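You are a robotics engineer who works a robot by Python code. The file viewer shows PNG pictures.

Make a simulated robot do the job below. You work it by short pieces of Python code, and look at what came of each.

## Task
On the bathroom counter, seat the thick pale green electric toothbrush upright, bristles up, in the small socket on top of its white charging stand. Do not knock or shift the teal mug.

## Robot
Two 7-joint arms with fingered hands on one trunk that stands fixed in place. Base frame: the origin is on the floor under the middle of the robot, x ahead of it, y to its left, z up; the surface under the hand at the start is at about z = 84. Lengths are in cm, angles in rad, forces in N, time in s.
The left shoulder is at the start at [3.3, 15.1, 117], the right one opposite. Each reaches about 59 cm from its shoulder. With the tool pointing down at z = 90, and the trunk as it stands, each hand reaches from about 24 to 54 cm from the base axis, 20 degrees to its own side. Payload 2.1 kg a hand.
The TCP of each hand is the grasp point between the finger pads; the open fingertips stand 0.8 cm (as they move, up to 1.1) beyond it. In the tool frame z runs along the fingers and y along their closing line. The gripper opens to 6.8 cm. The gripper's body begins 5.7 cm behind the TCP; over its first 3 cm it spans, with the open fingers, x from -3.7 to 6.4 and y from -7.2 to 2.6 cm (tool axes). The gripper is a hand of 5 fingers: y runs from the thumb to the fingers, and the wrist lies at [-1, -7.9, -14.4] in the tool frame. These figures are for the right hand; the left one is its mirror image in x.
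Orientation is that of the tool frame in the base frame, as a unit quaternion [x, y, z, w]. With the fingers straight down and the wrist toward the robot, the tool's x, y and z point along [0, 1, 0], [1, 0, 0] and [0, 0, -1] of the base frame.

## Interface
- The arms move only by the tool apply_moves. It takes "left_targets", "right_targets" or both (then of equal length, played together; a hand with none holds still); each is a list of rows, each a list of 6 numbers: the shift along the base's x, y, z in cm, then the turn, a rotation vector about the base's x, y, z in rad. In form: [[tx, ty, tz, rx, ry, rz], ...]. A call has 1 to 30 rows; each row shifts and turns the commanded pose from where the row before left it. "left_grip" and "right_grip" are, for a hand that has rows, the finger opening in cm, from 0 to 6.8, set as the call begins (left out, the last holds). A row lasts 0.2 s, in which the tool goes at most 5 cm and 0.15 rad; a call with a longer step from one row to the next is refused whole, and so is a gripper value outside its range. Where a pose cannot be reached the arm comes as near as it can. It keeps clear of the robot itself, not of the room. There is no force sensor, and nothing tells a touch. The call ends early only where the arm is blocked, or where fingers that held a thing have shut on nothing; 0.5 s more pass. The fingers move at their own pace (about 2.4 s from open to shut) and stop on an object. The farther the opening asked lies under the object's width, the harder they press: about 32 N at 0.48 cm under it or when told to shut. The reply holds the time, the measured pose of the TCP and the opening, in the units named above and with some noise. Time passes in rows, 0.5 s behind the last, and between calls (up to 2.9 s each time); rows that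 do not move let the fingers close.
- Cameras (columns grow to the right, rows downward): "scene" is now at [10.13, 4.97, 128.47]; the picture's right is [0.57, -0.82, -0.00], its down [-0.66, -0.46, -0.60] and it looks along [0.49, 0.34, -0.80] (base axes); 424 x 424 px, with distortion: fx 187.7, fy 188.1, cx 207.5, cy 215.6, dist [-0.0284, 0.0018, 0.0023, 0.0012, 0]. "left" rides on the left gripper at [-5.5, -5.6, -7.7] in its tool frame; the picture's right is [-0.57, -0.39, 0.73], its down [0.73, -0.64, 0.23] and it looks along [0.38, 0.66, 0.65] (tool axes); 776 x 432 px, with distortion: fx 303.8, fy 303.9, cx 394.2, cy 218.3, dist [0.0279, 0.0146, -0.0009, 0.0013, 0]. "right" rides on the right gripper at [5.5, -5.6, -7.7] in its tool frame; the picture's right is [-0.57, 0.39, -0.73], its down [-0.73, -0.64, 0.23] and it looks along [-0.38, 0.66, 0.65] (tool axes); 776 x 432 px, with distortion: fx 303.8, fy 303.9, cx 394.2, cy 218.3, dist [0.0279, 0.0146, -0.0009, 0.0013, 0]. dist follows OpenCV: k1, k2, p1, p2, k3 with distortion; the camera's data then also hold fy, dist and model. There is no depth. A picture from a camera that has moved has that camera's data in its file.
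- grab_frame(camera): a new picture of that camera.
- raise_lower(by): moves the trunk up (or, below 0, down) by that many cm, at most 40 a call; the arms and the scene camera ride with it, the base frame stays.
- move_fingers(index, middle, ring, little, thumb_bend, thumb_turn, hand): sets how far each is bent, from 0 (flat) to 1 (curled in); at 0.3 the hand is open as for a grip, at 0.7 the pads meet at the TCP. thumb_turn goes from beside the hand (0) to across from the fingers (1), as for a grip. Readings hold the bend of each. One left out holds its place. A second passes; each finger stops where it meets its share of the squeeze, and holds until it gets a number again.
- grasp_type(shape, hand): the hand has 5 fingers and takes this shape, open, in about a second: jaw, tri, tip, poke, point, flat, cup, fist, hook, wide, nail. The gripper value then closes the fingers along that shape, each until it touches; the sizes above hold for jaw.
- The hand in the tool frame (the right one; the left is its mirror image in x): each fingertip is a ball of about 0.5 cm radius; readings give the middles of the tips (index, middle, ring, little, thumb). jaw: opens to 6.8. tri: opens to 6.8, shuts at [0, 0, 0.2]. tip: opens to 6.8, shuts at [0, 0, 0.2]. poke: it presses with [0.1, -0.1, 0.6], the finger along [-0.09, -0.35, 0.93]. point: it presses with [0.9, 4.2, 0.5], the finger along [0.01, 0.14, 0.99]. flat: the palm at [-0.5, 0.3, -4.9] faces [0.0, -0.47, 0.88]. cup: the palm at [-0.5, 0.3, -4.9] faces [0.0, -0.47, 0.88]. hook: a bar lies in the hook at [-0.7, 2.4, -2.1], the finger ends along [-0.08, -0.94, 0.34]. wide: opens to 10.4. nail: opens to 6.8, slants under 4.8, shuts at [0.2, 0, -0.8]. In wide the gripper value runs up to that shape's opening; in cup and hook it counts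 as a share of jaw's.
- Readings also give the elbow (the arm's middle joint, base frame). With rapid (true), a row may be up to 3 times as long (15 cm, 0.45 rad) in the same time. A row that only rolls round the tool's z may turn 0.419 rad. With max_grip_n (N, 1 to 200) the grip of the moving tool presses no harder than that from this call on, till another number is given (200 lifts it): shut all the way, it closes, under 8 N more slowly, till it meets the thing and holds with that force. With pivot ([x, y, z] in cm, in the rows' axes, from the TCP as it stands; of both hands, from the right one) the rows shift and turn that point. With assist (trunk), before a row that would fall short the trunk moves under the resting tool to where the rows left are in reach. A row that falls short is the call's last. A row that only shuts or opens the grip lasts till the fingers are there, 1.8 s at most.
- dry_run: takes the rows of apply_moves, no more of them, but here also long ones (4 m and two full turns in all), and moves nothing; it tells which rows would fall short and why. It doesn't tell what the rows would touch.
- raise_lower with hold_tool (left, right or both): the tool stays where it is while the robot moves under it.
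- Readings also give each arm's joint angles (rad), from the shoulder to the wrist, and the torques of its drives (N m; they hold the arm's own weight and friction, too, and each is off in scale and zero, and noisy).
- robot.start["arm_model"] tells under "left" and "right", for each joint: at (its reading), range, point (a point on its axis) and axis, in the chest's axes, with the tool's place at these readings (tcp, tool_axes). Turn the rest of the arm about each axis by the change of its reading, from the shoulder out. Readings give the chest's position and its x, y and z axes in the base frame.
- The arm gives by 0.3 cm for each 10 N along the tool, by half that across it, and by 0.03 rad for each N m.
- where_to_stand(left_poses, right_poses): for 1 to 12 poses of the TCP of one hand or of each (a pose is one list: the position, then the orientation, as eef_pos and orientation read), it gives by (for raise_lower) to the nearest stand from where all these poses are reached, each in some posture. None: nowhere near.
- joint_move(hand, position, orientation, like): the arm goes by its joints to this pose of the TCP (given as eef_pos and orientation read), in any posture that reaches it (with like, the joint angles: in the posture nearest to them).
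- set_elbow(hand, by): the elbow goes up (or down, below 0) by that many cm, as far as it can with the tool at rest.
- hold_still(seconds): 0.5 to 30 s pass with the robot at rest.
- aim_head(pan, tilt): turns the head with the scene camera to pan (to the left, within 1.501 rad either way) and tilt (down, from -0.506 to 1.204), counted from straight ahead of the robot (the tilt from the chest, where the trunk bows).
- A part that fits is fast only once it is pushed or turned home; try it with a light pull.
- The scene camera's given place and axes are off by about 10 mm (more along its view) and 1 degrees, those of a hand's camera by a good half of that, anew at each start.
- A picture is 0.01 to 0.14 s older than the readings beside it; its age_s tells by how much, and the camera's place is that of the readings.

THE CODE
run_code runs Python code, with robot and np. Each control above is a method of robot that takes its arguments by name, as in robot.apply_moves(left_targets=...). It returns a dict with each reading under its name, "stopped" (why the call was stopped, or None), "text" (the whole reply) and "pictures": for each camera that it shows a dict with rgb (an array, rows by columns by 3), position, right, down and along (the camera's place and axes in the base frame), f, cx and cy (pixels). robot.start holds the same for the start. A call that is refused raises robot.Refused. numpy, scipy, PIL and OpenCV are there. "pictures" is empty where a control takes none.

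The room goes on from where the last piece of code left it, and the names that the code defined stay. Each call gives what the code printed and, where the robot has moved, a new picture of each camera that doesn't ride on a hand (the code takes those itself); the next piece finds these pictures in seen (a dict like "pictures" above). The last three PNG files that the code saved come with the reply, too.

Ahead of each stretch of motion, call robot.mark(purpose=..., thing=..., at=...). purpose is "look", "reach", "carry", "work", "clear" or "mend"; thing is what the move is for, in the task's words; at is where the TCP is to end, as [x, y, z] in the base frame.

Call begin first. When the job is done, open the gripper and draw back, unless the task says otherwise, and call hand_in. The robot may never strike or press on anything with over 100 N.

Request:
begin()

```text
The code runs in /workdir/runs/start0.
time_s: 0.0
left_eef_pos: [24.74, 30.36, 109.12]
left_orientation: [0.707, 0.707, -0.002, 0.0]
left_gripper_width: 6.75
left_shape: jaw
left_bend: [0.3, 0.3, 0.3, 0.3, 0.3, 0.97]
left_fingertips: [[-0.39, 3.79, 0.24], [0.58, 3.9, 0.3], [1.83, 3.88, -0.1], [2.8, 3.71, -1.31], [0.11, -3.97, 0.12]]
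left_joint angles: [-0.019, 1.059, 0.859, 2.304, 1.325, -1.864, 0.326]
left_joint torques: [1.36, 4.25, 1.47, 0.07, 0.0, 0.22, 0.0]
left_elbow: [4.36, 34.99, 107.94]
right_eef_pos: [39.86, 0.9, 114.55]
right_orientation: [0.707, 0.707, -0.001, 0.0]
right_gripper_width: 6.78
right_shape: jaw
right_bend: [0.3, 0.3, 0.3, 0.3, 0.3, 0.97]
right_fingertips: [[0.45, 3.74, 0.1], [-0.73, 3.9, 0.34], [-1.8, 4.0, 0.0], [-2.8, 3.63, -1.22], [0.02, -3.89, 0.07]]
right_joint angles: [1.772, 0.229, -1.208, 1.517, -2.086, 1.752, -1.993]
right_joint torques: [6.11, 0.17, 1.9, 0.43, -0.21, -0.21, 0.01]
right_elbow: [24.84, -17.81, 120.56]
trunk travel left (down, up): [-41.0, 49.4]
chest position: [1.7, 0.14, 117.08]
chest axes: [[0.998, 0.0003, -0.0631], [-0.0004, 1.0, -0.0018], [0.0631, 0.0018, 0.998]]
head pan, tilt: [0.606, 0.927]
at 0 s; pictures: scene
```

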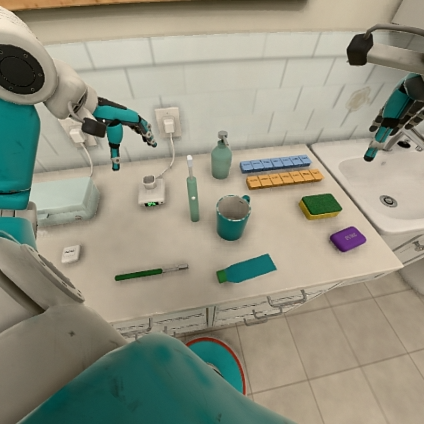

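```python
from PIL import Image
import cv2, json
print(robot.start.keys())
print(robot.start['arm_model'])
pics={}
for c in ['scene','left','right']:
    r=robot.grab_frame(camera=c)
    p=r['pictures'][c]; pics[c]=p
    print(c,{k:v for k,v in p.items() if k!='rgb'})
im=Image.fromarray(pics['scene']['rgb']).crop((100,90,290,280)).resize((1140,1140),Image.BICUBIC); im.save('s.png')
Image.fromarray(pics['left']['rgb']).resize((1552,864),Image.BICUBIC).save('l.png')
Image.fromarray(pics['right']['rgb']).resize((1552,864),Image.BICUBIC).save('r.png')
```

```text
dict_keys(['stopped', 'text', 'time_s', 'left_eef_pos', 'left_orientation', 'left_gripper_width', 'left_shape', 'left_bend', 'left_fingertips', 'left_joint angles', 'left_joint torques', 'left_elbow', 'right_eef_pos', 'right_orientation', 'right_gripper_width', 'right_shape', 'right_bend', 'right_fingertips', 'right_joint angles', 'right_joint torques', 'right_elbow', 'trunk travel left (down, up)', 'chest position', 'chest axes', 'head pan, tilt', 'pictures', 'arm_model'])
{'left': {'at': [-0.01937, 1.05854, 0.85835, 2.30366, 1.32436, -1.86349, 0.32655], 'range': [[-1.15192, 2.96706], [-0.40143, 2.56563], [-2.56563, 2.56563], [0.03491, 2.51327], [-2.86234, 2.86234], [-2.00713, 2.00713], [-3.00197, 3.00197]], 'point': [[1.57, 8.96, 0.02], [1.57, 14.87, 0.03], [1.52, 20.59, -3.17], [3.09, 34.87, -8.99], [7.42, 35.15, -3.58], [14.25, 30.91, 7.52], [17.84, 30.93, 3.36]], 'axis': [[0.0001, -1.0, -0.0018], [0.9999, 0.0001, -0.0157], [0.0078, -0.8725, 0.4885], [0.7478, -0.3192, -0.5822], [-0.4987, 0.3088, -0.8099], [-0.2427, -0.9468, -0.2116], [-0.6528, -0.002, 0.7575]], 'slides': [False, False, False, False, False, False, False], 'tcp': [23.1, 29.96, -6.31], 'tool_axes': [[-0.0004, 1.0, 0.0023], [0.9979, 0.0002, 0.0654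], [0.0654, 0.0023, -0.9979]]}, 'right': {'at': [1.77081, 0.22864, -1.20742, 1.51669, -2.08549, 1.75266, -1.99352], 'range': [[-1.15192, 2.96706], [-0.40143, 2.56563], [-2.56563, 2.56563], [0.03491, 2.51327], [-2.86234, 2.86234], [-2.00713, 2.00713], [-3.00197, 3.00197]], 'point': [[1.58, -9.38, -0.01], [1.58, -15.3, -0.02], [7.83, -16.78, 1.27], [22.75, -17.94, 5.27], [26.36, -12.86, 8.31], [28.92, -0.58, 13.83], [32.51, -0.57, 9.66]], 'axis': [[0.0001, -1.0, -0.0018], [0.2022, 0.0018, -0.9794], [0.9539, -0.2269, 0.1965], [-0.2678, -0.3479, 0.8985], [0.1869, 0.8961, 0.4027], [-0.6909, 0.4113, -0.5946], [0.653, 0.0022, -0.7573]], 'slides': [False, False, False, False, False, False, False], 'tcp': [37.77, 0.45, 0.0], 'tool_axes': [[-0.0006, 1.0, 0.0025], [0.9978, 0.0004, 0.0658], [0.0658, 0.0025, -0.9978]]}}
scene {'position': array([ 10.13,   4.97, 128.47]), 'right': array([ 5.701e-01, -8.216e-01, -6.000e-04]), 'down': array([-0.6587, -0.4567, -0.5979]), 'along': array([ 0.4909,  0.3413, -0.8016]), 'f': 187.7, 'cx': 207.5, 'cy': 215.6, 'fy': 188.1, 'dist': array([-0.0284,  0.0018,  0.0023,  0.0012,  0.    ]), 'model': 'radial', 'age_s': 0.032}
left {'position': array([ 19.24,  24.79, 116.71]), 'right': array([-0.3878, -0.5666, -0.7269]), 'down': array([-0.6405,  0.7329, -0.2295]), 'along': array([ 0.6628,  0.3766, -0.6472]), 'f': 303.8, 'cx': 394.2, 'cy': 218.3, 'fy': 303.9, 'dist': array([ 0.0279,  0.0146, -0.0009,  0.0013,  0.    ]), 'model': 'radial', 'age_s': 0.049}
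right {'position': array([ 34.25,   6.27, 122.31]), 'right': array([ 0.3875, -0.5652,  0.7283]), 'down': array([-0.6404, -0.7333, -0.2283]), 'along': array([ 0.663 , -0.3779, -0.6462]), 'f': 303.8, 'cx': 394.2, 'cy': 218.3, 'fy': 303.9, 'dist': array([ 0.0279,  0.0146, -0.0009,  0.0013,  0.    ]), 'model': 'radial', 'age_s': 0.041}
at 0 s; pictures: s.png, l.png, r.png
```

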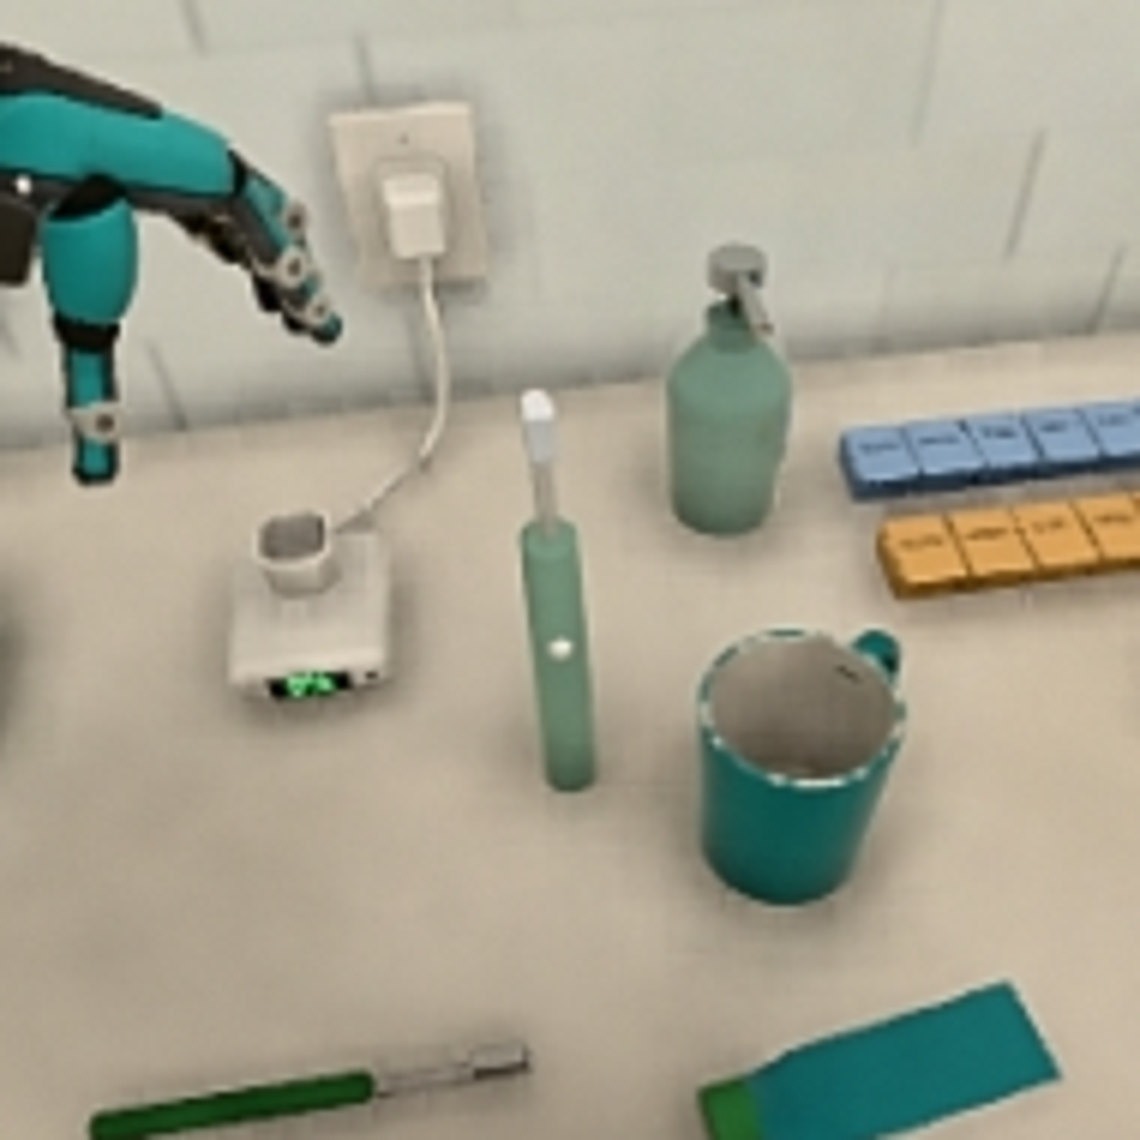

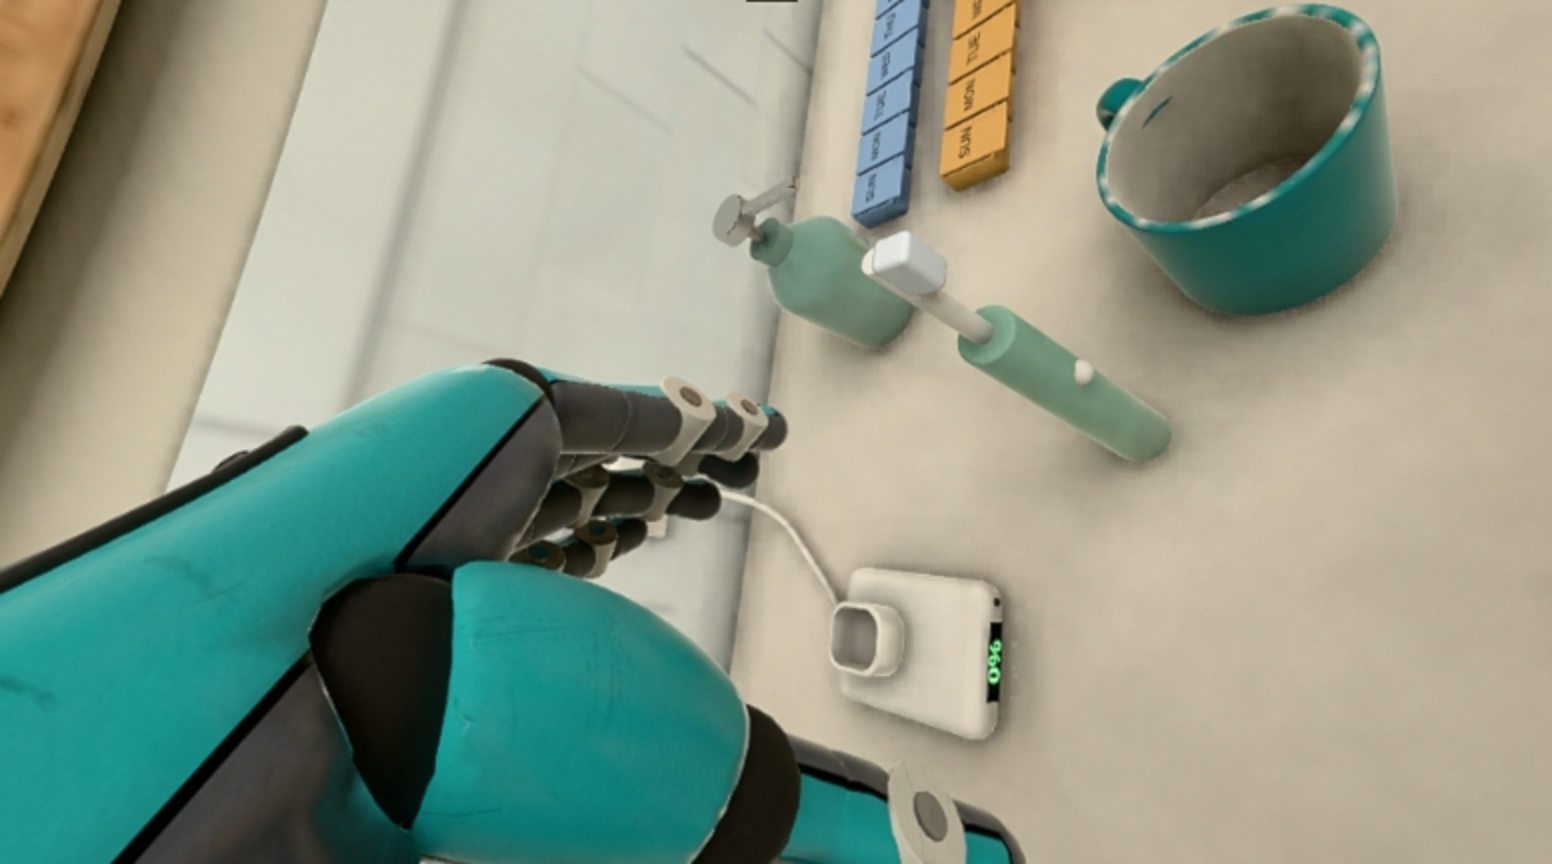

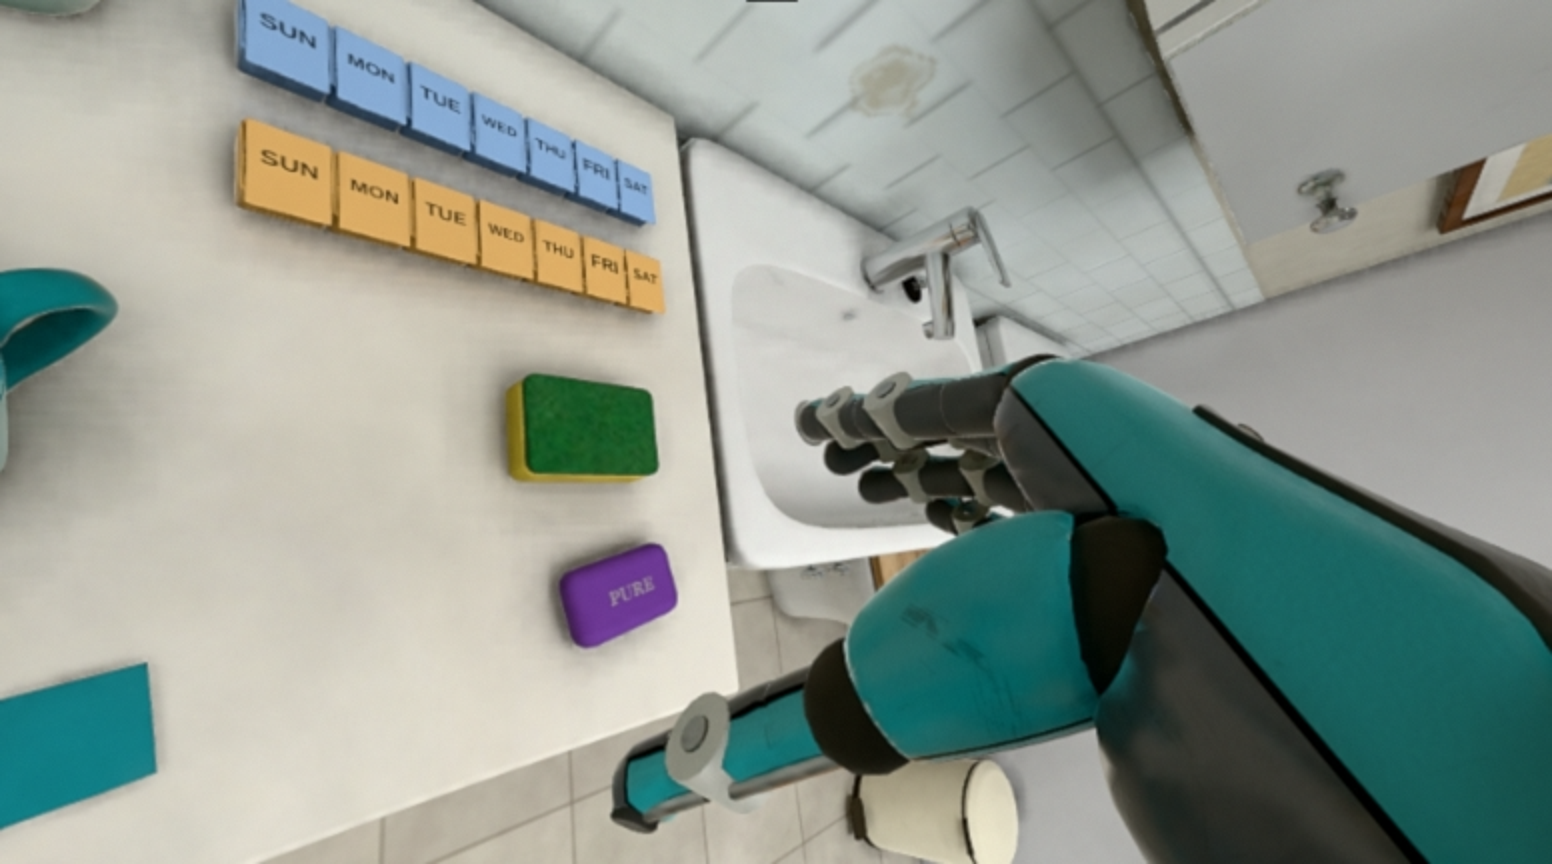

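```python
from scipy.spatial.transform import Rotation as Rot
def ray(p,u,v):
    K=np.array([[p['f'],0,p['cx']],[0,p['fy'],p['cy']],[0,0,1]])
    n=cv2.undistortPoints(np.array([[[u,v]]],float),K,np.array(p['dist']))[0,0]
    d=n[0]*np.array(p['right'])+n[1]*np.array(p['down'])+np.array(p['along'])
    return np.array(p['position']),d/np.linalg.norm(d)
def onz(p,u,v,z):
    o,d=ray(p,u,v); return o+d*(z-o[2])/d[2]
def proj(p,X):
    X=np.atleast_2d(np.array(X,float))-np.array(p['position'])
    R=np.array([p['right'],p['down'],p['along']])
    K=np.array([[p['f'],0,p['cx']],[0,p['fy'],p['cy']],[0,0,1]])
    return cv2.projectPoints(X@R.T,np.zeros(3),np.zeros(3),K,np.array(p['dist']))[0][:,0]
def tri(*rays):
    A=np.zeros((3,3));b=np.zeros(3)
    for o,d in rays:
        M=np.eye(3)-np.outer(d,d);A+=M;b+=M@o
    X=np.linalg.solve(A,b)
    return X,[float(np.linalg.norm(np.cross(X-o,d))) for o,d in rays]
def zoom(p,box,s,name,pts=None):
    im=p['rgb'][box[1]:box[3],box[0]:box[2]]
    im=cv2.resize(im,None,fx=s,fy=s,interpolation=cv2.INTER_CUBIC).copy()
    if pts is not None:
        for u,v in pts:
            cv2.circle(im,(int(round((u-box[0]+.5)*s-.5)),int(round((v-box[1]+.5)*s-.5))),2,(255,0,0),-1)
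    Image.fromarray(im).save(name)
def avg(cam,n=6):
    ps=[robot.grab_frame(camera=cam)['pictures'][cam] for _ in range(n)]
    p=dict(ps[0]); p['rgb']=np.mean([q['rgb'].astype(float) for q in ps],0).round().astype(np.uint8)
    for k in ['position','right','down','along']: p[k]=np.mean([q[k] for q in ps],0)
    return p
L0=avg('left');S0=avg('scene')
zoom(L0,(400,270,520,380),9,'a.png')
zoom(L0,(420,100,600,245),7,'b.png')
zoom(S0,(130,145,260,245),10,'c.png')
print(L0['position'],S0['position'])
```

```text
[ 19.24  24.79 116.71] [ 10.13   4.97 128.47]
at 0 s; pictures: a.png, b.png, c.png
```

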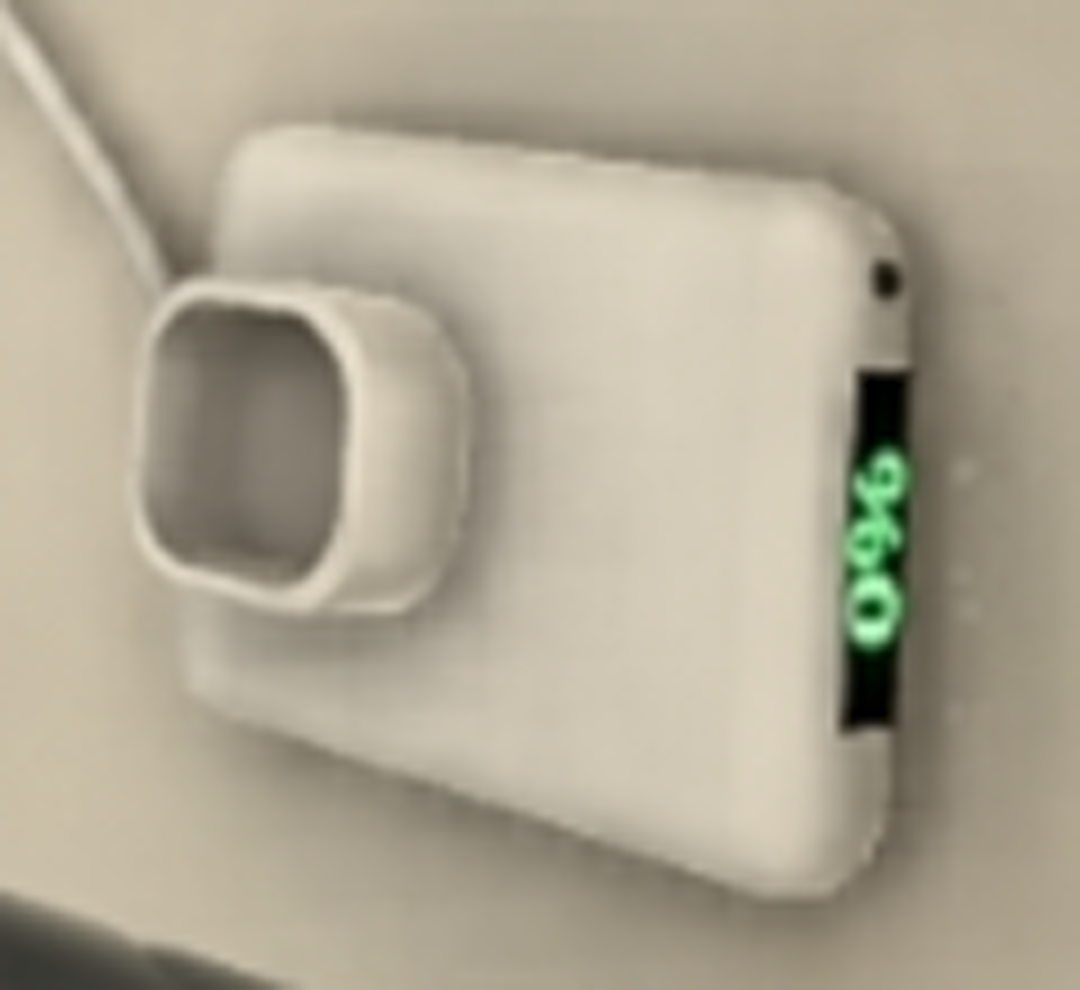

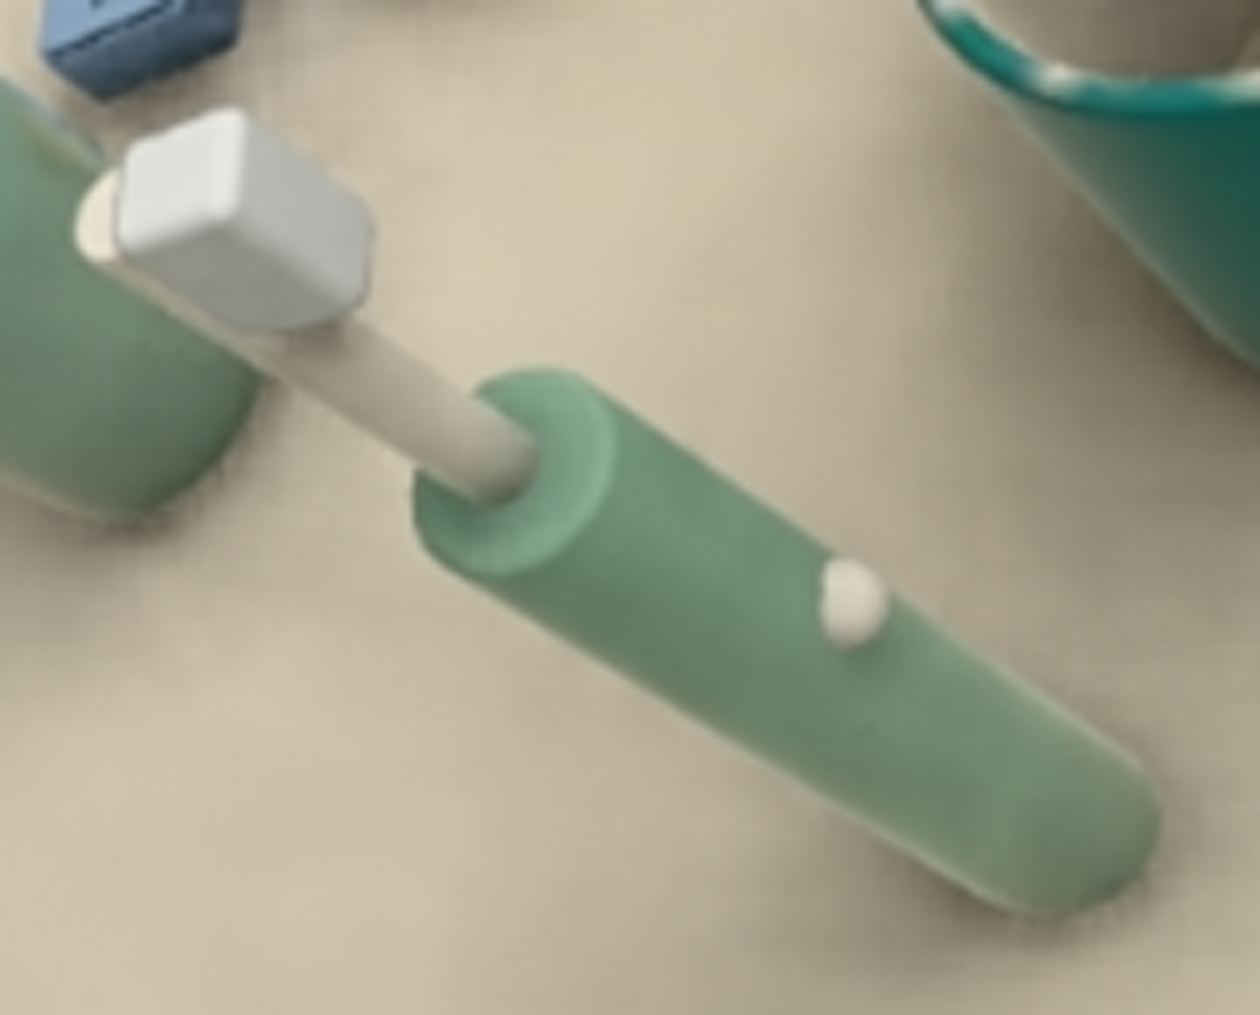

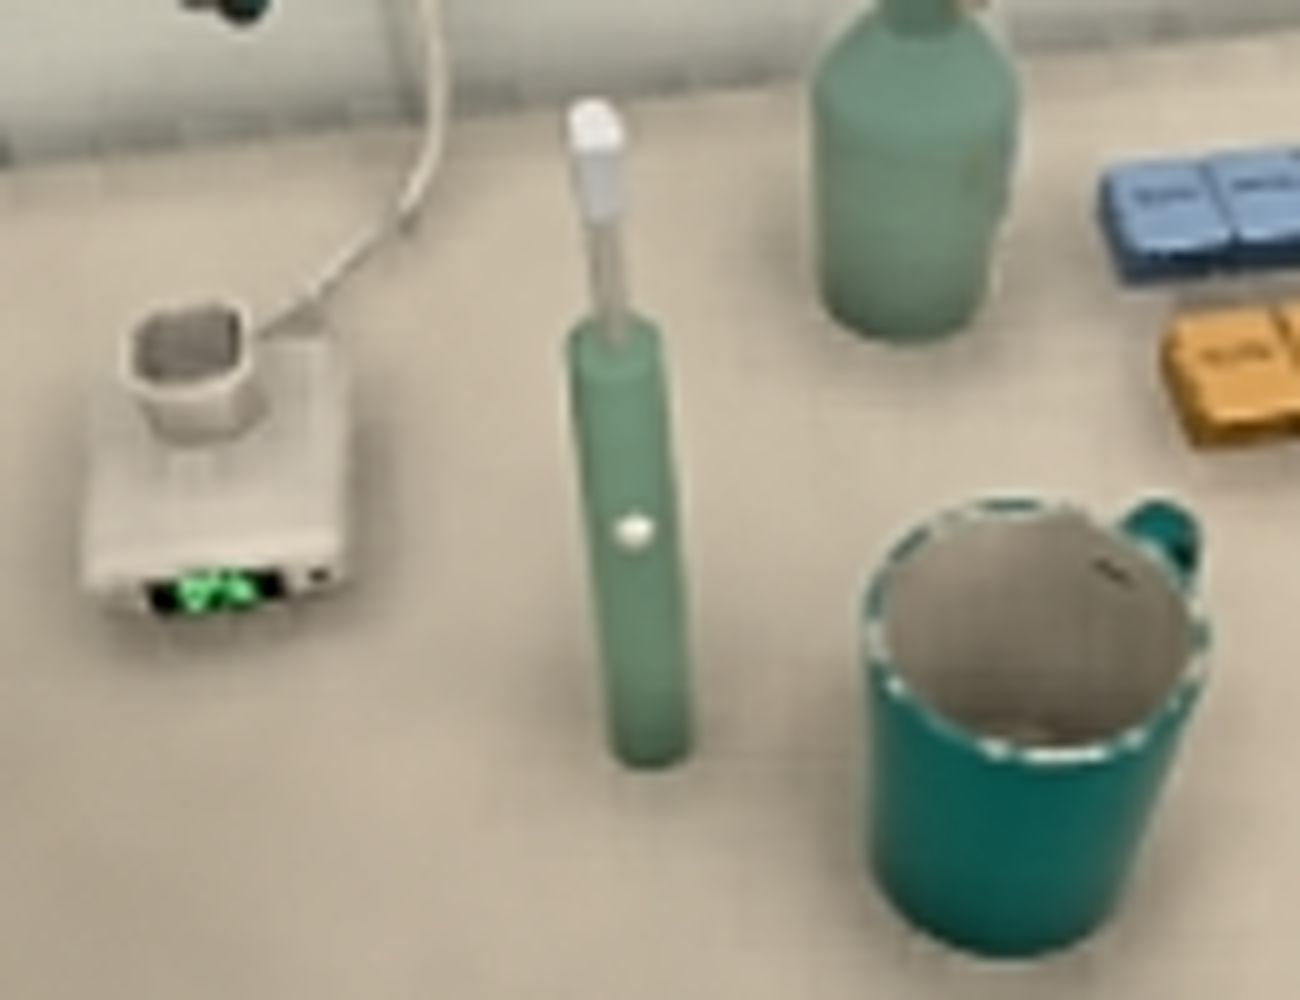

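```python
def zp(box,s,x,y): return (box[0]+(x+.5)/s-.5, box[1]+(y+.5)/s-.5)
A=lambda x,y: zp((400,270),9,x,y); B=lambda x,y: zp((420,100),7,x,y); C=lambda x,y: zp((130,145),10,x,y)
F=lambda x,y: zp((0,0),2,x,y); SS=lambda x,y: zp((100,90),6,x,y)
pairs={'socket':(A(247,442),C(188,345)),'led':(A(886,279),C(319,574)),'disp':(A(876,549),C(217,591)),
'button':(B(852,602),C(633,528)),'bodytop':(B(512,470),C(615,342)),'headtop':(B(180,172),C(597,130)),
'base':(B(1068,835),C(651,735)),'pump':(F(731,219),SS(737,264)),'orangecorner':(F(941,179),SS(886,520)),'muginner':(F(1157,112),C(1112,572))}
for k,(a,b) in pairs.items():
    X,e=tri(ray(L0,*a),ray(S0,*b)); print(k,X.round(2),np.round(e,2))
for z in (83,84,85):
    print(z,onz(L0,*pairs['base'][0],z),onz(S0,*pairs['base'][1],z))
# top-down views
def ortho(p,z,xr,yr,s):
    xs=np.arange(xr[1],xr[0],-1/s); ys=np.arange(yr[1],yr[0],-1/s)
    X,Y=np.meshgrid(xs,ys,indexing='ij')
    P=np.stack([X.ravel(),Y.ravel(),np.full(X.size,z)],1)
    uv=proj(p,P).astype(np.float32)
    bad=((P-p['position'])@p['along'])<=5
    uv[bad]=-100
    return cv2.remap(p['rgb'],uv[:,0].reshape(X.shape),uv[:,1].reshape(X.shape),cv2.INTER_CUBIC)
o=ortho(S0,84,(-10,80),(-30,80),10).copy()
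for x in range(-10,81,10):
    cv2.line(o,(0,(80-x)*10),(1100,(80-x)*10),(255,255,0),1); cv2.putText(o,str(x),(2,(80-x)*10-2),0,.5,(255,0,0))
for y in range(-30,81,10):
    cv2.line(o,((80-y)*10,0),((80-y)*10,900),(255,255,0),1); cv2.putText(o,str(y),((80-y)*10+2,14),0,.5,(255,0,0))
Image.fromarray(o).save('o.png')
Image.fromarray(S0['rgb']).resize((1272,1272),Image.BICUBIC).save('s.png')
```

```text
socket [32.46 41.51 92.41] [0.77 0.77]
led [30.83 36.14 87.74] [0.72 0.72]
disp [28.58 37.84 88.18] [0.68 0.68]
button [32.37 25.27 94.8 ] [0.74 0.74]
bodytop [33.56 26.22 99.22] [0.73 0.73]
headtop [ 33.42  25.81 105.14] [0.65 0.65]
base [33.04 26.08 85.04] [0.81 0.81]
pump [56.43 31.67 97.54] [0.64 0.64]
orangecorner [57.16 21.62 84.82] [0.94 0.94]
muginner [39.89 15.86 92.14] [0.73 0.73]
83 [33.04307002 26.38724809 83.        ] [35.03432539 26.97181491 83.        ]
84 [32.63360488 26.33986606 84.        ] [34.48661645 26.4879395  84.        ]
85 [32.22413973 26.29248404 85.        ] [33.93890752 26.00406409 85.        ]
at 0 s; pictures: o.png, s.png
```

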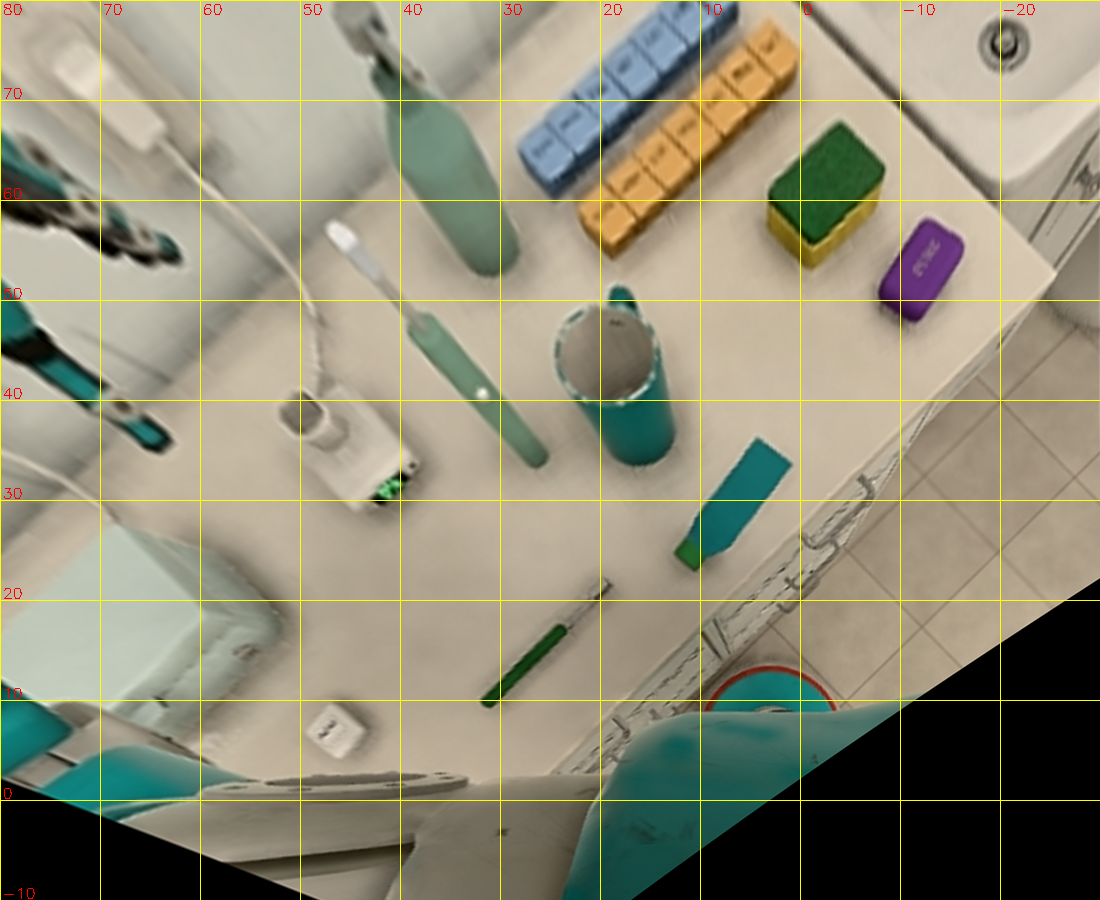

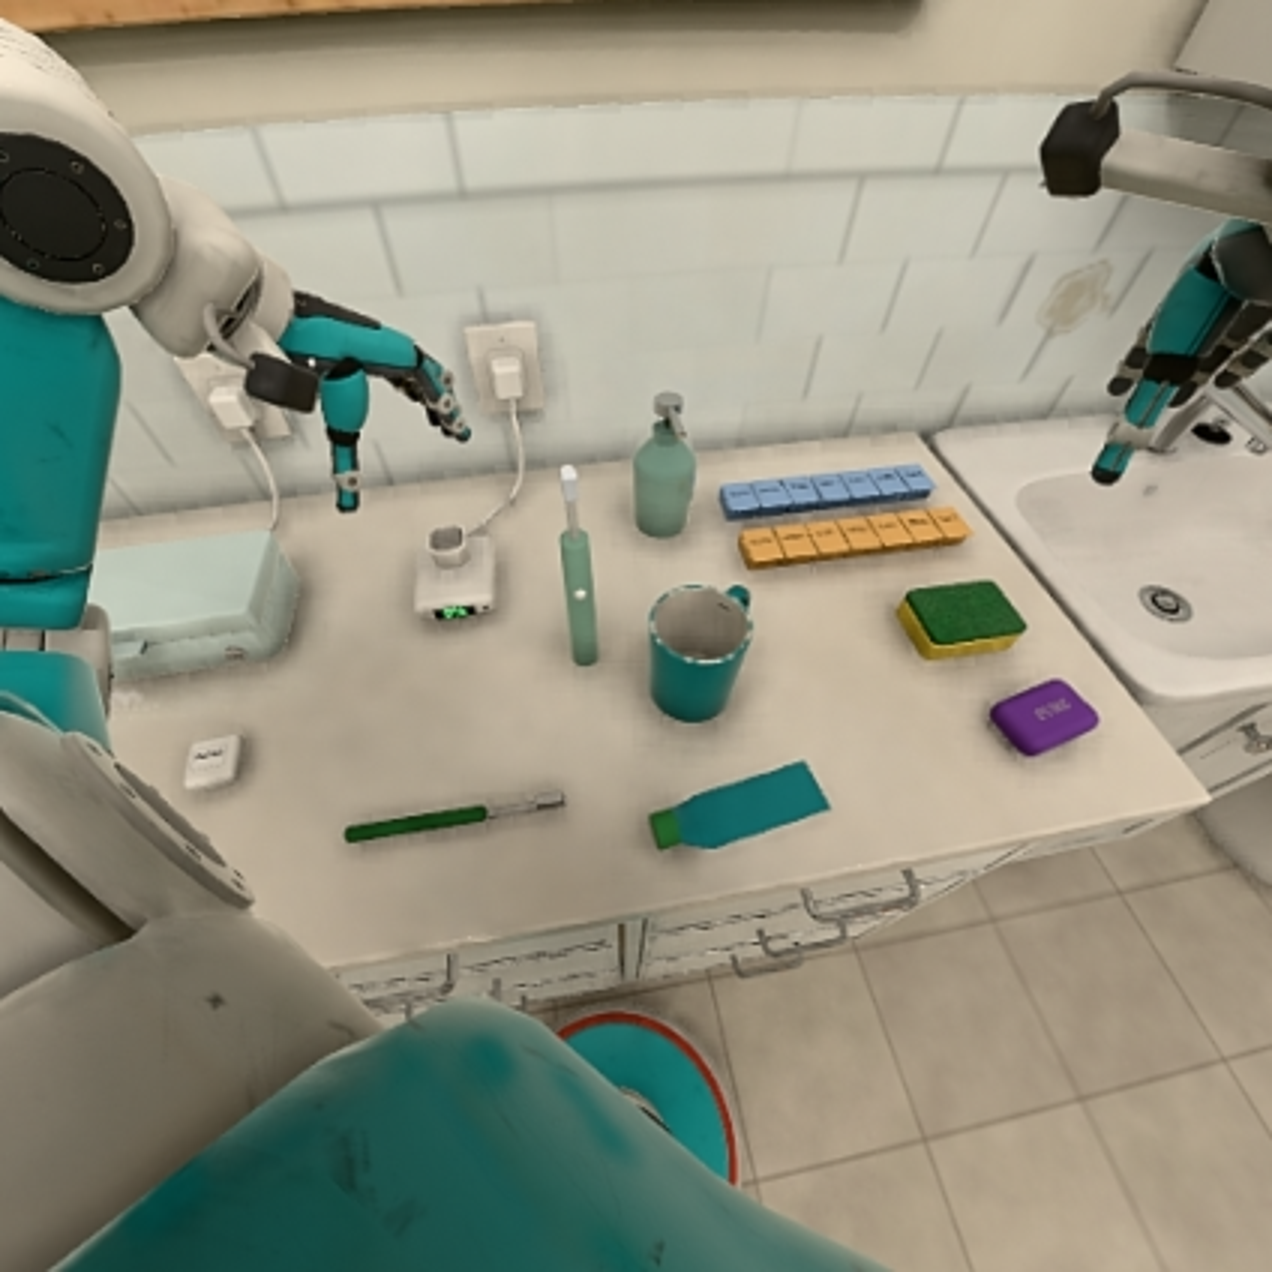

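```python
def Rside(th,a=0):
    th=np.radians(th);a=np.radians(a)
    z=np.array([np.cos(th)*np.cos(a),np.sin(th)*np.cos(a),-np.sin(a)]); y=np.array([-np.sin(th),np.cos(th),0]); x=np.cross(y,z)
    return Rot.from_matrix(np.stack([x,y,z],1))
st=robot.start
P0=np.array(st['left_eef_pos']);R0=Rot.from_quat(st['left_orientation'])
def rows_to(p0,r0,wps):
    rows=[]
    for p,r in wps:
        rows.append(list(np.array(p)-p0)+list((r*r0.inv()).as_rotvec())); p0=np.array(p);r0=r
    return [[float(v) for v in r] for r in rows]
for th in (-15,0,15,30):
    R=Rside(th); z=R.as_matrix()[:,2]
    g=np.array([32.8,26.3,96]); s=np.array([32.3,41.8,100.5])
    wps=[(g-7*z,R),(g,R),(g+[0,0,10],R),(s+[0,0,5.5],R),(s,R),(s-7*z,R)]
    r=robot.dry_run(left_targets=rows_to(P0,R0,wps))
    print(th,r['text'])
    print(robot.where_to_stand(left_poses=[list(p)+list(r.as_quat()) for p,r in wps])['text'])
```

```text
-15 every row is in reach
left fingertips at the last pose, as now bent (base frame): [[26.6, 47.1, 101.0], [26.7, 47.2, 99.9], [26.5, 47.3, 98.8], [25.1, 47.4, 97.8], [24.6, 39.7, 100.6]]
by: 0.0
0 left hand would fall short: row 1 (row 1: joint 4 at its end (1 is at the shoulder); short by 9.5 cm and 1.431 rad; another posture of the arm reaches the last pose; with assist the robot looks for a place from which the rows are in reach)
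left fingertips at the last pose, as now bent (base frame): [[25.4, 45.5, 101.0], [25.5, 45.6, 99.9], [25.2, 45.6, 98.8], [23.9, 45.4, 97.8], [25.3, 37.8, 100.6]]
by: 0.0
15 left hand would fall short: row 1, 2, 3, 4 (row 1: joint 4 at its end (1 is at the shoulder); short by 11.5 cm and 1.78 rad; another posture of the arm reaches the last pose; with assist the robot looks for a place from which the rows are in reach)
left fingertips at the last pose, as now bent (base frame): [[24.7, 43.6, 101.0], [24.7, 43.7, 99.9], [24.4, 43.6, 98.8], [23.2, 43.1, 97.8], [26.6, 36.1, 100.6]]
by: 0.0
30 left hand would fall short: row 1, 2, 3, 4 (row 1: joint 4 at its end (1 is at the shoulder); short by 12.9 cm and 2.042 rad; another posture of the arm reaches the last pose; with assist the robot looks for a place from which the rows are in reach)
left fingertips at the last pose, as now bent (base frame): [[24.4, 41.6, 101.0], [24.5, 41.7, 99.9], [24.2, 41.5, 98.8], [23.2, 40.7, 97.8], [28.2, 34.9, 100.6]]
by: 0.0
at 0 s; pictures: scene
```

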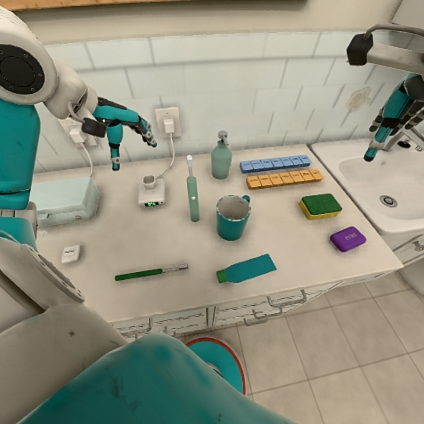

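```python
from scipy.optimize import least_squares
M=st['arm_model']['left']
q0=np.array(M['at']);rng=np.array(M['range']);PT=np.array(M['point']);AX=np.array(M['axis']);AX/=np.linalg.norm(AX,axis=1)[:,None]
CP=np.array(st['chest position']);CA=np.array(st['chest axes']).T
def fk(q,dz=0):
    R=np.eye(3);t=np.zeros(3);pts=[]
    for i in range(7):
        pts.append(R@PT[i]+t)
        Ri=Rot.from_rotvec(AX[i]*(q[i]-q0[i])).as_matrix()
        t=R@(PT[i]-Ri@PT[i])+t;R=R@Ri
    p=R@np.array(M['tcp'])+t;Rt=R@np.array(M['tool_axes']).T
    c=CP+[0,0,dz]
    return CA@p+c,Rot.from_matrix(CA@Rt),np.array(pts)@CA.T+c
print(fk(q0)[0],fk(q0)[1].as_quat(),fk(q0)[2].round(1))
def ik(p,R,q,dz=0):
    def f(x):
        a,b,_=fk(x,dz); return np.r_[a-p,20*(b*R.inv()).as_rotvec(),0.3*(x-q)]
    s=least_squares(f,np.clip(q,rng[:,0]+1e-3,rng[:,1]-1e-3),bounds=(rng[:,0],rng[:,1])); return s.x,np.linalg.norm(s.fun[:6])
def seg(p0,r0,p1,r1,n):
    rv=(r1*r0.inv()).as_rotvec()
    return [(p0+(p1-p0)*k/n,Rot.from_rotvec(rv*k/n)*r0) for k in range(1,n+1)]
np.set_printoptions(suppress=True,linewidth=200)
for th in (-15,0):
    R=Rside(th); z=R.as_matrix()[:,2]
    path=seg(P0,R0,g-7*z,R,10)+seg(g-7*z,R,g,R,2)+seg(g,R,g+[0,0,10],R,2)+seg(g+[0,0,10],R,s+[0,0,5.5],R,3)+[(s,R),(s-7*z,R)]
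    q=q0.copy()
    for p,r in path:
        q,e=ik(p,r,q); pts=fk(q)[2]
        print(th,p.round(1),q.round(2),round(e,2),'elbow',pts[3].round(1),'wrist',pts[5].round(1))
```

```text
[ 24.343655  30.095572 109.271082] [7.06881546e-01 7.07330961e-01 9.98089790e-04 6.28958846e-04] [[  3.3   9.1 117. ]
 [  3.3  15.  117. ]
 [  3.   20.7 113.8]
 [  4.2  35.  107.9]
 [  8.9  35.3 113. ]
 [ 16.4  31.1 123.6]
 [ 19.7  31.1 119.3]]
-15 [ 24.9  30.1 107.8] [-0.05  0.89  0.91  2.33  1.25 -1.8   0.35] 0.0 elbow [  3.5  33.3 104.7] wrist [ 15.4  32.1 121.1]
-15 [ 25.   29.9 106.5] [-0.08  0.71  0.97  2.37  1.19 -1.73  0.37] 0.0 elbow [  2.5  30.9 101.8] wrist [ 14.   32.5 118.5]
-15 [ 25.1  29.7 105.2] [-0.11  0.53  1.01  2.4   1.14 -1.64  0.38] 0.0 elbow [ 1.6 27.9 99.3] wrist [ 12.7  32.6 115.6]
-15 [ 25.3  29.5 103.9] [-0.13  0.34  1.04  2.42  1.1  -1.53  0.37] 0.0 elbow [ 0.9 24.4 97.2] wrist [ 11.6  32.3 112.6]
-15 [ 25.4  29.2 102.6] [-0.13  0.15  1.06  2.42  1.08 -1.42  0.34] 0.0 elbow [ 0.5 20.5 95.9] wrist [ 10.7  31.7 109.5]
-15 [ 25.5  29.  101.2] [-0.13 -0.03  1.08  2.4   1.09 -1.29  0.3 ] 0.0 elbow [ 0.4 16.6 95.2] wrist [ 10.   30.7 106.4]
-15 [25.6 28.8 99.9] [-0.11 -0.19  1.09  2.36  1.12 -1.16  0.25] 0.0 elbow [ 0.6 13.  95.2] wrist [  9.6  29.4 103.3]
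-15 [25.8 28.6 98.6] [-0.09 -0.34  1.11  2.3   1.19 -1.04  0.19] 0.0 elbow [ 1.2  9.9 95.7] wrist [  9.4  27.9 100.3]
-15 [25.9 28.3 97.3] [-0.18 -0.4   1.01  2.22  1.31 -0.8   0.16] 0.01 elbow [-0.4  8.4 96.3] wrist [ 9.6 26.1 97.6]
-15 [26.  28.1 96. ] [-0.29 -0.4   0.84  2.13  1.52 -0.53  0.07] 0.01 elbow [-2.3  8.2 96.8] wrist [10.1 24.2 95. ]
-15 [29.4 27.2 96. ] [-0.18 -0.4   0.78  2.08  1.36 -0.48  0.13] 0.0 elbow [ 0.   8.1 96.4] wrist [13.5 23.3 95. ]
-15 [32.8 26.3 96. ] [-0.07 -0.4   0.73  2.01  1.22 -0.43  0.16] 0.0 elbow [ 2.5  8.  96.1] wrist [16.9 22.4 95. ]
-15 [ 32.8  26.3 101. ] [-0.04 -0.4   0.7   2.24  0.76 -0.54  0.63] 0.02 elbow [ 3.   8.  96.1] wrist [ 16.9  22.4 100. ]
-15 [ 32.8  26.3 106. ] [ 0.07 -0.4   0.71  2.42  0.5  -0.78  0.86] 0.01 elbow [ 5.5  8.  96.3] wrist [ 16.9  22.4 105. ]
-15 [ 32.6  31.5 106. ] [ 0.11 -0.17  0.85  2.3   0.65 -0.82  0.92] 0.0 elbow [ 6.1 13.2 95.3] wrist [ 16.7  27.5 105. ]
-15 [ 32.5  36.6 106. ] [ 0.14  0.04  0.95  2.11  0.81 -0.83  0.9 ] 0.0 elbow [ 6.4 17.9 95.4] wrist [ 16.5  32.7 105. ]
-15 [ 32.3  41.8 106. ] [ 0.16  0.23  1.02  1.88  0.98 -0.82  0.81] 0.0 elbow [ 6.7 22.1 96.5] wrist [ 16.4  37.9 105. ]
-15 [ 32.3  41.8 100.5] [ 0.13  0.16  1.03  1.7   1.22 -0.7   0.48] 0.01 elbow [ 6.1 20.7 95.9] wrist [16.4 37.9 99.5]
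-15 [ 25.5  43.6 100.5] [-0.03  0.17  1.22  1.75  1.43 -0.84  0.41] 0.0 elbow [ 2.3 21.1 95.9] wrist [ 9.6 39.7 99.5]
0 [ 24.8  30.  107.8] [-0.06  0.88  0.91  2.36  1.22 -1.8   0.37] 0.0 elbow [  3.4  33.1 104.5] wrist [ 15.1  31.6 121. ]
0 [ 25.   29.5 106.5] [-0.1   0.68  0.97  2.43  1.13 -1.72  0.41] 0.0 elbow [  2.3  30.4 101.3] wrist [ 13.5  31.4 118.2]
0 [ 25.1  29.1 105.2] [-0.13  0.47  1.    2.5   1.04 -1.61  0.42] 0.0 elbow [ 1.1 26.8 98.5] wrist [ 12.1  30.8 115.2]
0 [ 25.2  28.7 103.9] [-0.15  0.25  1.01  2.51  0.98 -1.47  0.4 ] 0.37 elbow [ 0.3 22.6 96.5] wrist [ 11.1  30.3 111.9]
0 [ 25.3  28.3 102.6] [-0.16  0.02  1.02  2.51  0.94 -1.3   0.35] 0.57 elbow [-0.3 17.7 95.4] wrist [ 10.2  29.1 108.6]
0 [ 25.4  27.9 101.2] [-0.17 -0.21  1.    2.51  0.92 -1.12  0.3 ] 0.28 elbow [-0.4 12.6 95.4] wrist [  9.6  27.1 105.5]
0 [25.5 27.5 99.9] [-0.19 -0.4   0.98  2.48  0.94 -0.92  0.24] 0.0 elbow [-0.4  8.4 96.3] wrist [  9.5  25.  102.7]
0 [25.6 27.1 98.6] [-0.38 -0.4   0.75  2.4   0.94 -0.52  0.37] 0.01 elbow [-3.9  8.1 97.4] wrist [ 9.7 22.9 99.9]
0 [25.7 26.7 97.3] [-0.47 -0.4   0.58  2.31  0.93 -0.2   0.47] 0.01 elbow [-5.3  7.7 98.1] wrist [10.4 20.7 97.3]
0 [25.8 26.3 96. ] [-0.49 -0.4   0.45  2.2   0.98  0.07  0.51] 0.0 elbow [-5.4  7.5 98.2] wrist [11.4 18.4 95. ]
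0 [29.3 26.3 96. ] [-0.32 -0.4   0.46  2.1   1.52  0.06 -0.11] 0.17 elbow [-2.1  7.5 97. ] wrist [14.9 18.3 94.8]
0 [32.8 26.3 96. ] [-0.21 -0.26  0.35  2.    1.79  0.23 -0.37] 0.02 elbow [-0.2 10.3 95.8] wrist [18.4 18.4 95. ]
0 [ 32.8  26.3 101. ] [-0.25 -0.04  0.19  2.23  2.2   0.57 -0.69] 0.01 elbow [-1.  14.6 95.4] wrist [ 18.4  18.4 100. ]
0 [ 32.8  26.3 106. ] [-0.18  0.08  0.15  2.42  2.42  0.84 -0.91] 0.01 elbow [ 0.6 17.2 95.3] wrist [ 18.4  18.4 105. ]
0 [ 32.6  31.5 106. ] [-0.21  0.26  0.34  2.35  2.64  0.79 -0.86] 0.0 elbow [ 0.1 21.4 96.2] wrist [ 18.3  23.5 105. ]
0 [ 32.5  36.6 106. ] [-0.24  0.41  0.5   2.21  2.82  0.69 -0.81] 0.0 elbow [-0.5 24.9 97.7] wrist [ 18.1  28.7 105. ]
0 [ 32.3  41.8 106. ] [-0.34  0.63  0.59  2.02  2.86  0.57 -0.6 ] 0.01 elbow [ -1.3  29.  100.6] wrist [ 17.9  33.9 105. ]
0 [ 32.3  41.8 100.5] [-0.24  0.43  0.56  1.84  2.68  0.33 -0.61] 0.01 elbow [-0.4 25.3 97.9] wrist [17.9 33.9 99.5]
0 [ 25.3  41.8 100.5] [-0.54  0.32  0.74  2.01  2.74  0.22 -0.56] 0.0 elbow [-6.6 23.5 99.2] wrist [10.9 33.9 99.5]
at 0 s; pictures: none, as the robot has not moved
```

```python
TH=-15;RG=Rside(TH);ZG=RG.as_matrix()[:,2];YG=RG.as_matrix()[:,1]
g=np.array([32.7,26.3,96.5]);pre=g-6*ZG
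robot.mark(purpose='reach',thing='thick pale green electric toothbrush',at=[float(v) for v in g])
r=robot.grasp_type(shape='tri',hand='left')
path=seg(P0,R0,pre,RG,14)
cmd=[P0.copy(),R0]
def show(r):
    print(r['stopped'],*[f"{k}={r[k]}" for k in ['time_s','left_eef_pos','left_orientation','left_gripper_width','left_bend','left_fingertips','left_joint angles','left_joint torques','left_elbow','chest position']],sep='\n ')
def go(wps,**kw):
    r=robot.apply_moves(left_targets=rows_to(cmd[0],cmd[1],wps),**kw)
    cmd[0]=np.array(wps[-1][0]);cmd[1]=wps[-1][1]; show(r); return r
print(robot.dry_run(left_targets=rows_to(P0,R0,path))['text'])
r1=go(path[:7])
L1=avg('left')
print(robot.grab_frame(camera='left').keys())
Image.fromarray(L1['rgb']).resize((1552,864),Image.BICUBIC).save('l.png')
```

```text
every row is in reach
left fingertips at the last pose, as now bent (base frame): [[27.9, 31.3, 97.2], [28.1, 31.4, 96.0], [23.4, 28.1, 94.9], [23.1, 28.1, 94.2], [25.9, 23.9, 96.6]]
None
 time_s=3.4
 left_eef_pos=[25.68, 28.94, 102.92]
 left_orientation=[0.451, 0.798, -0.053, 0.396]
 left_gripper_width=6.43
 left_bend=[0.31, 0.3, 0.95, 0.96, 0.33, 0.97]
 left_fingertips=[[-0.59, 3.88, 0.18], [0.54, 3.93, 0.32], [1.73, -0.55, -3.69], [2.52, -0.58, -4.09], [0.11, -3.97, 0.12]]
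 left_joint angles=[-0.206, 0.197, 1.03, 2.456, 1.084, -1.349, 0.424]
 left_joint torques=[0.04, 2.57, 0.97, 1.55, 0.21, 0.22, 0.04]
 left_elbow=[-0.64, 21.45, 96.26]
 chest position=[1.81, 0.01, 117.05]
dict_keys(['stopped', 'text', 'taken', 'pictures'])
at 3 s; pictures: scene, l.png
```

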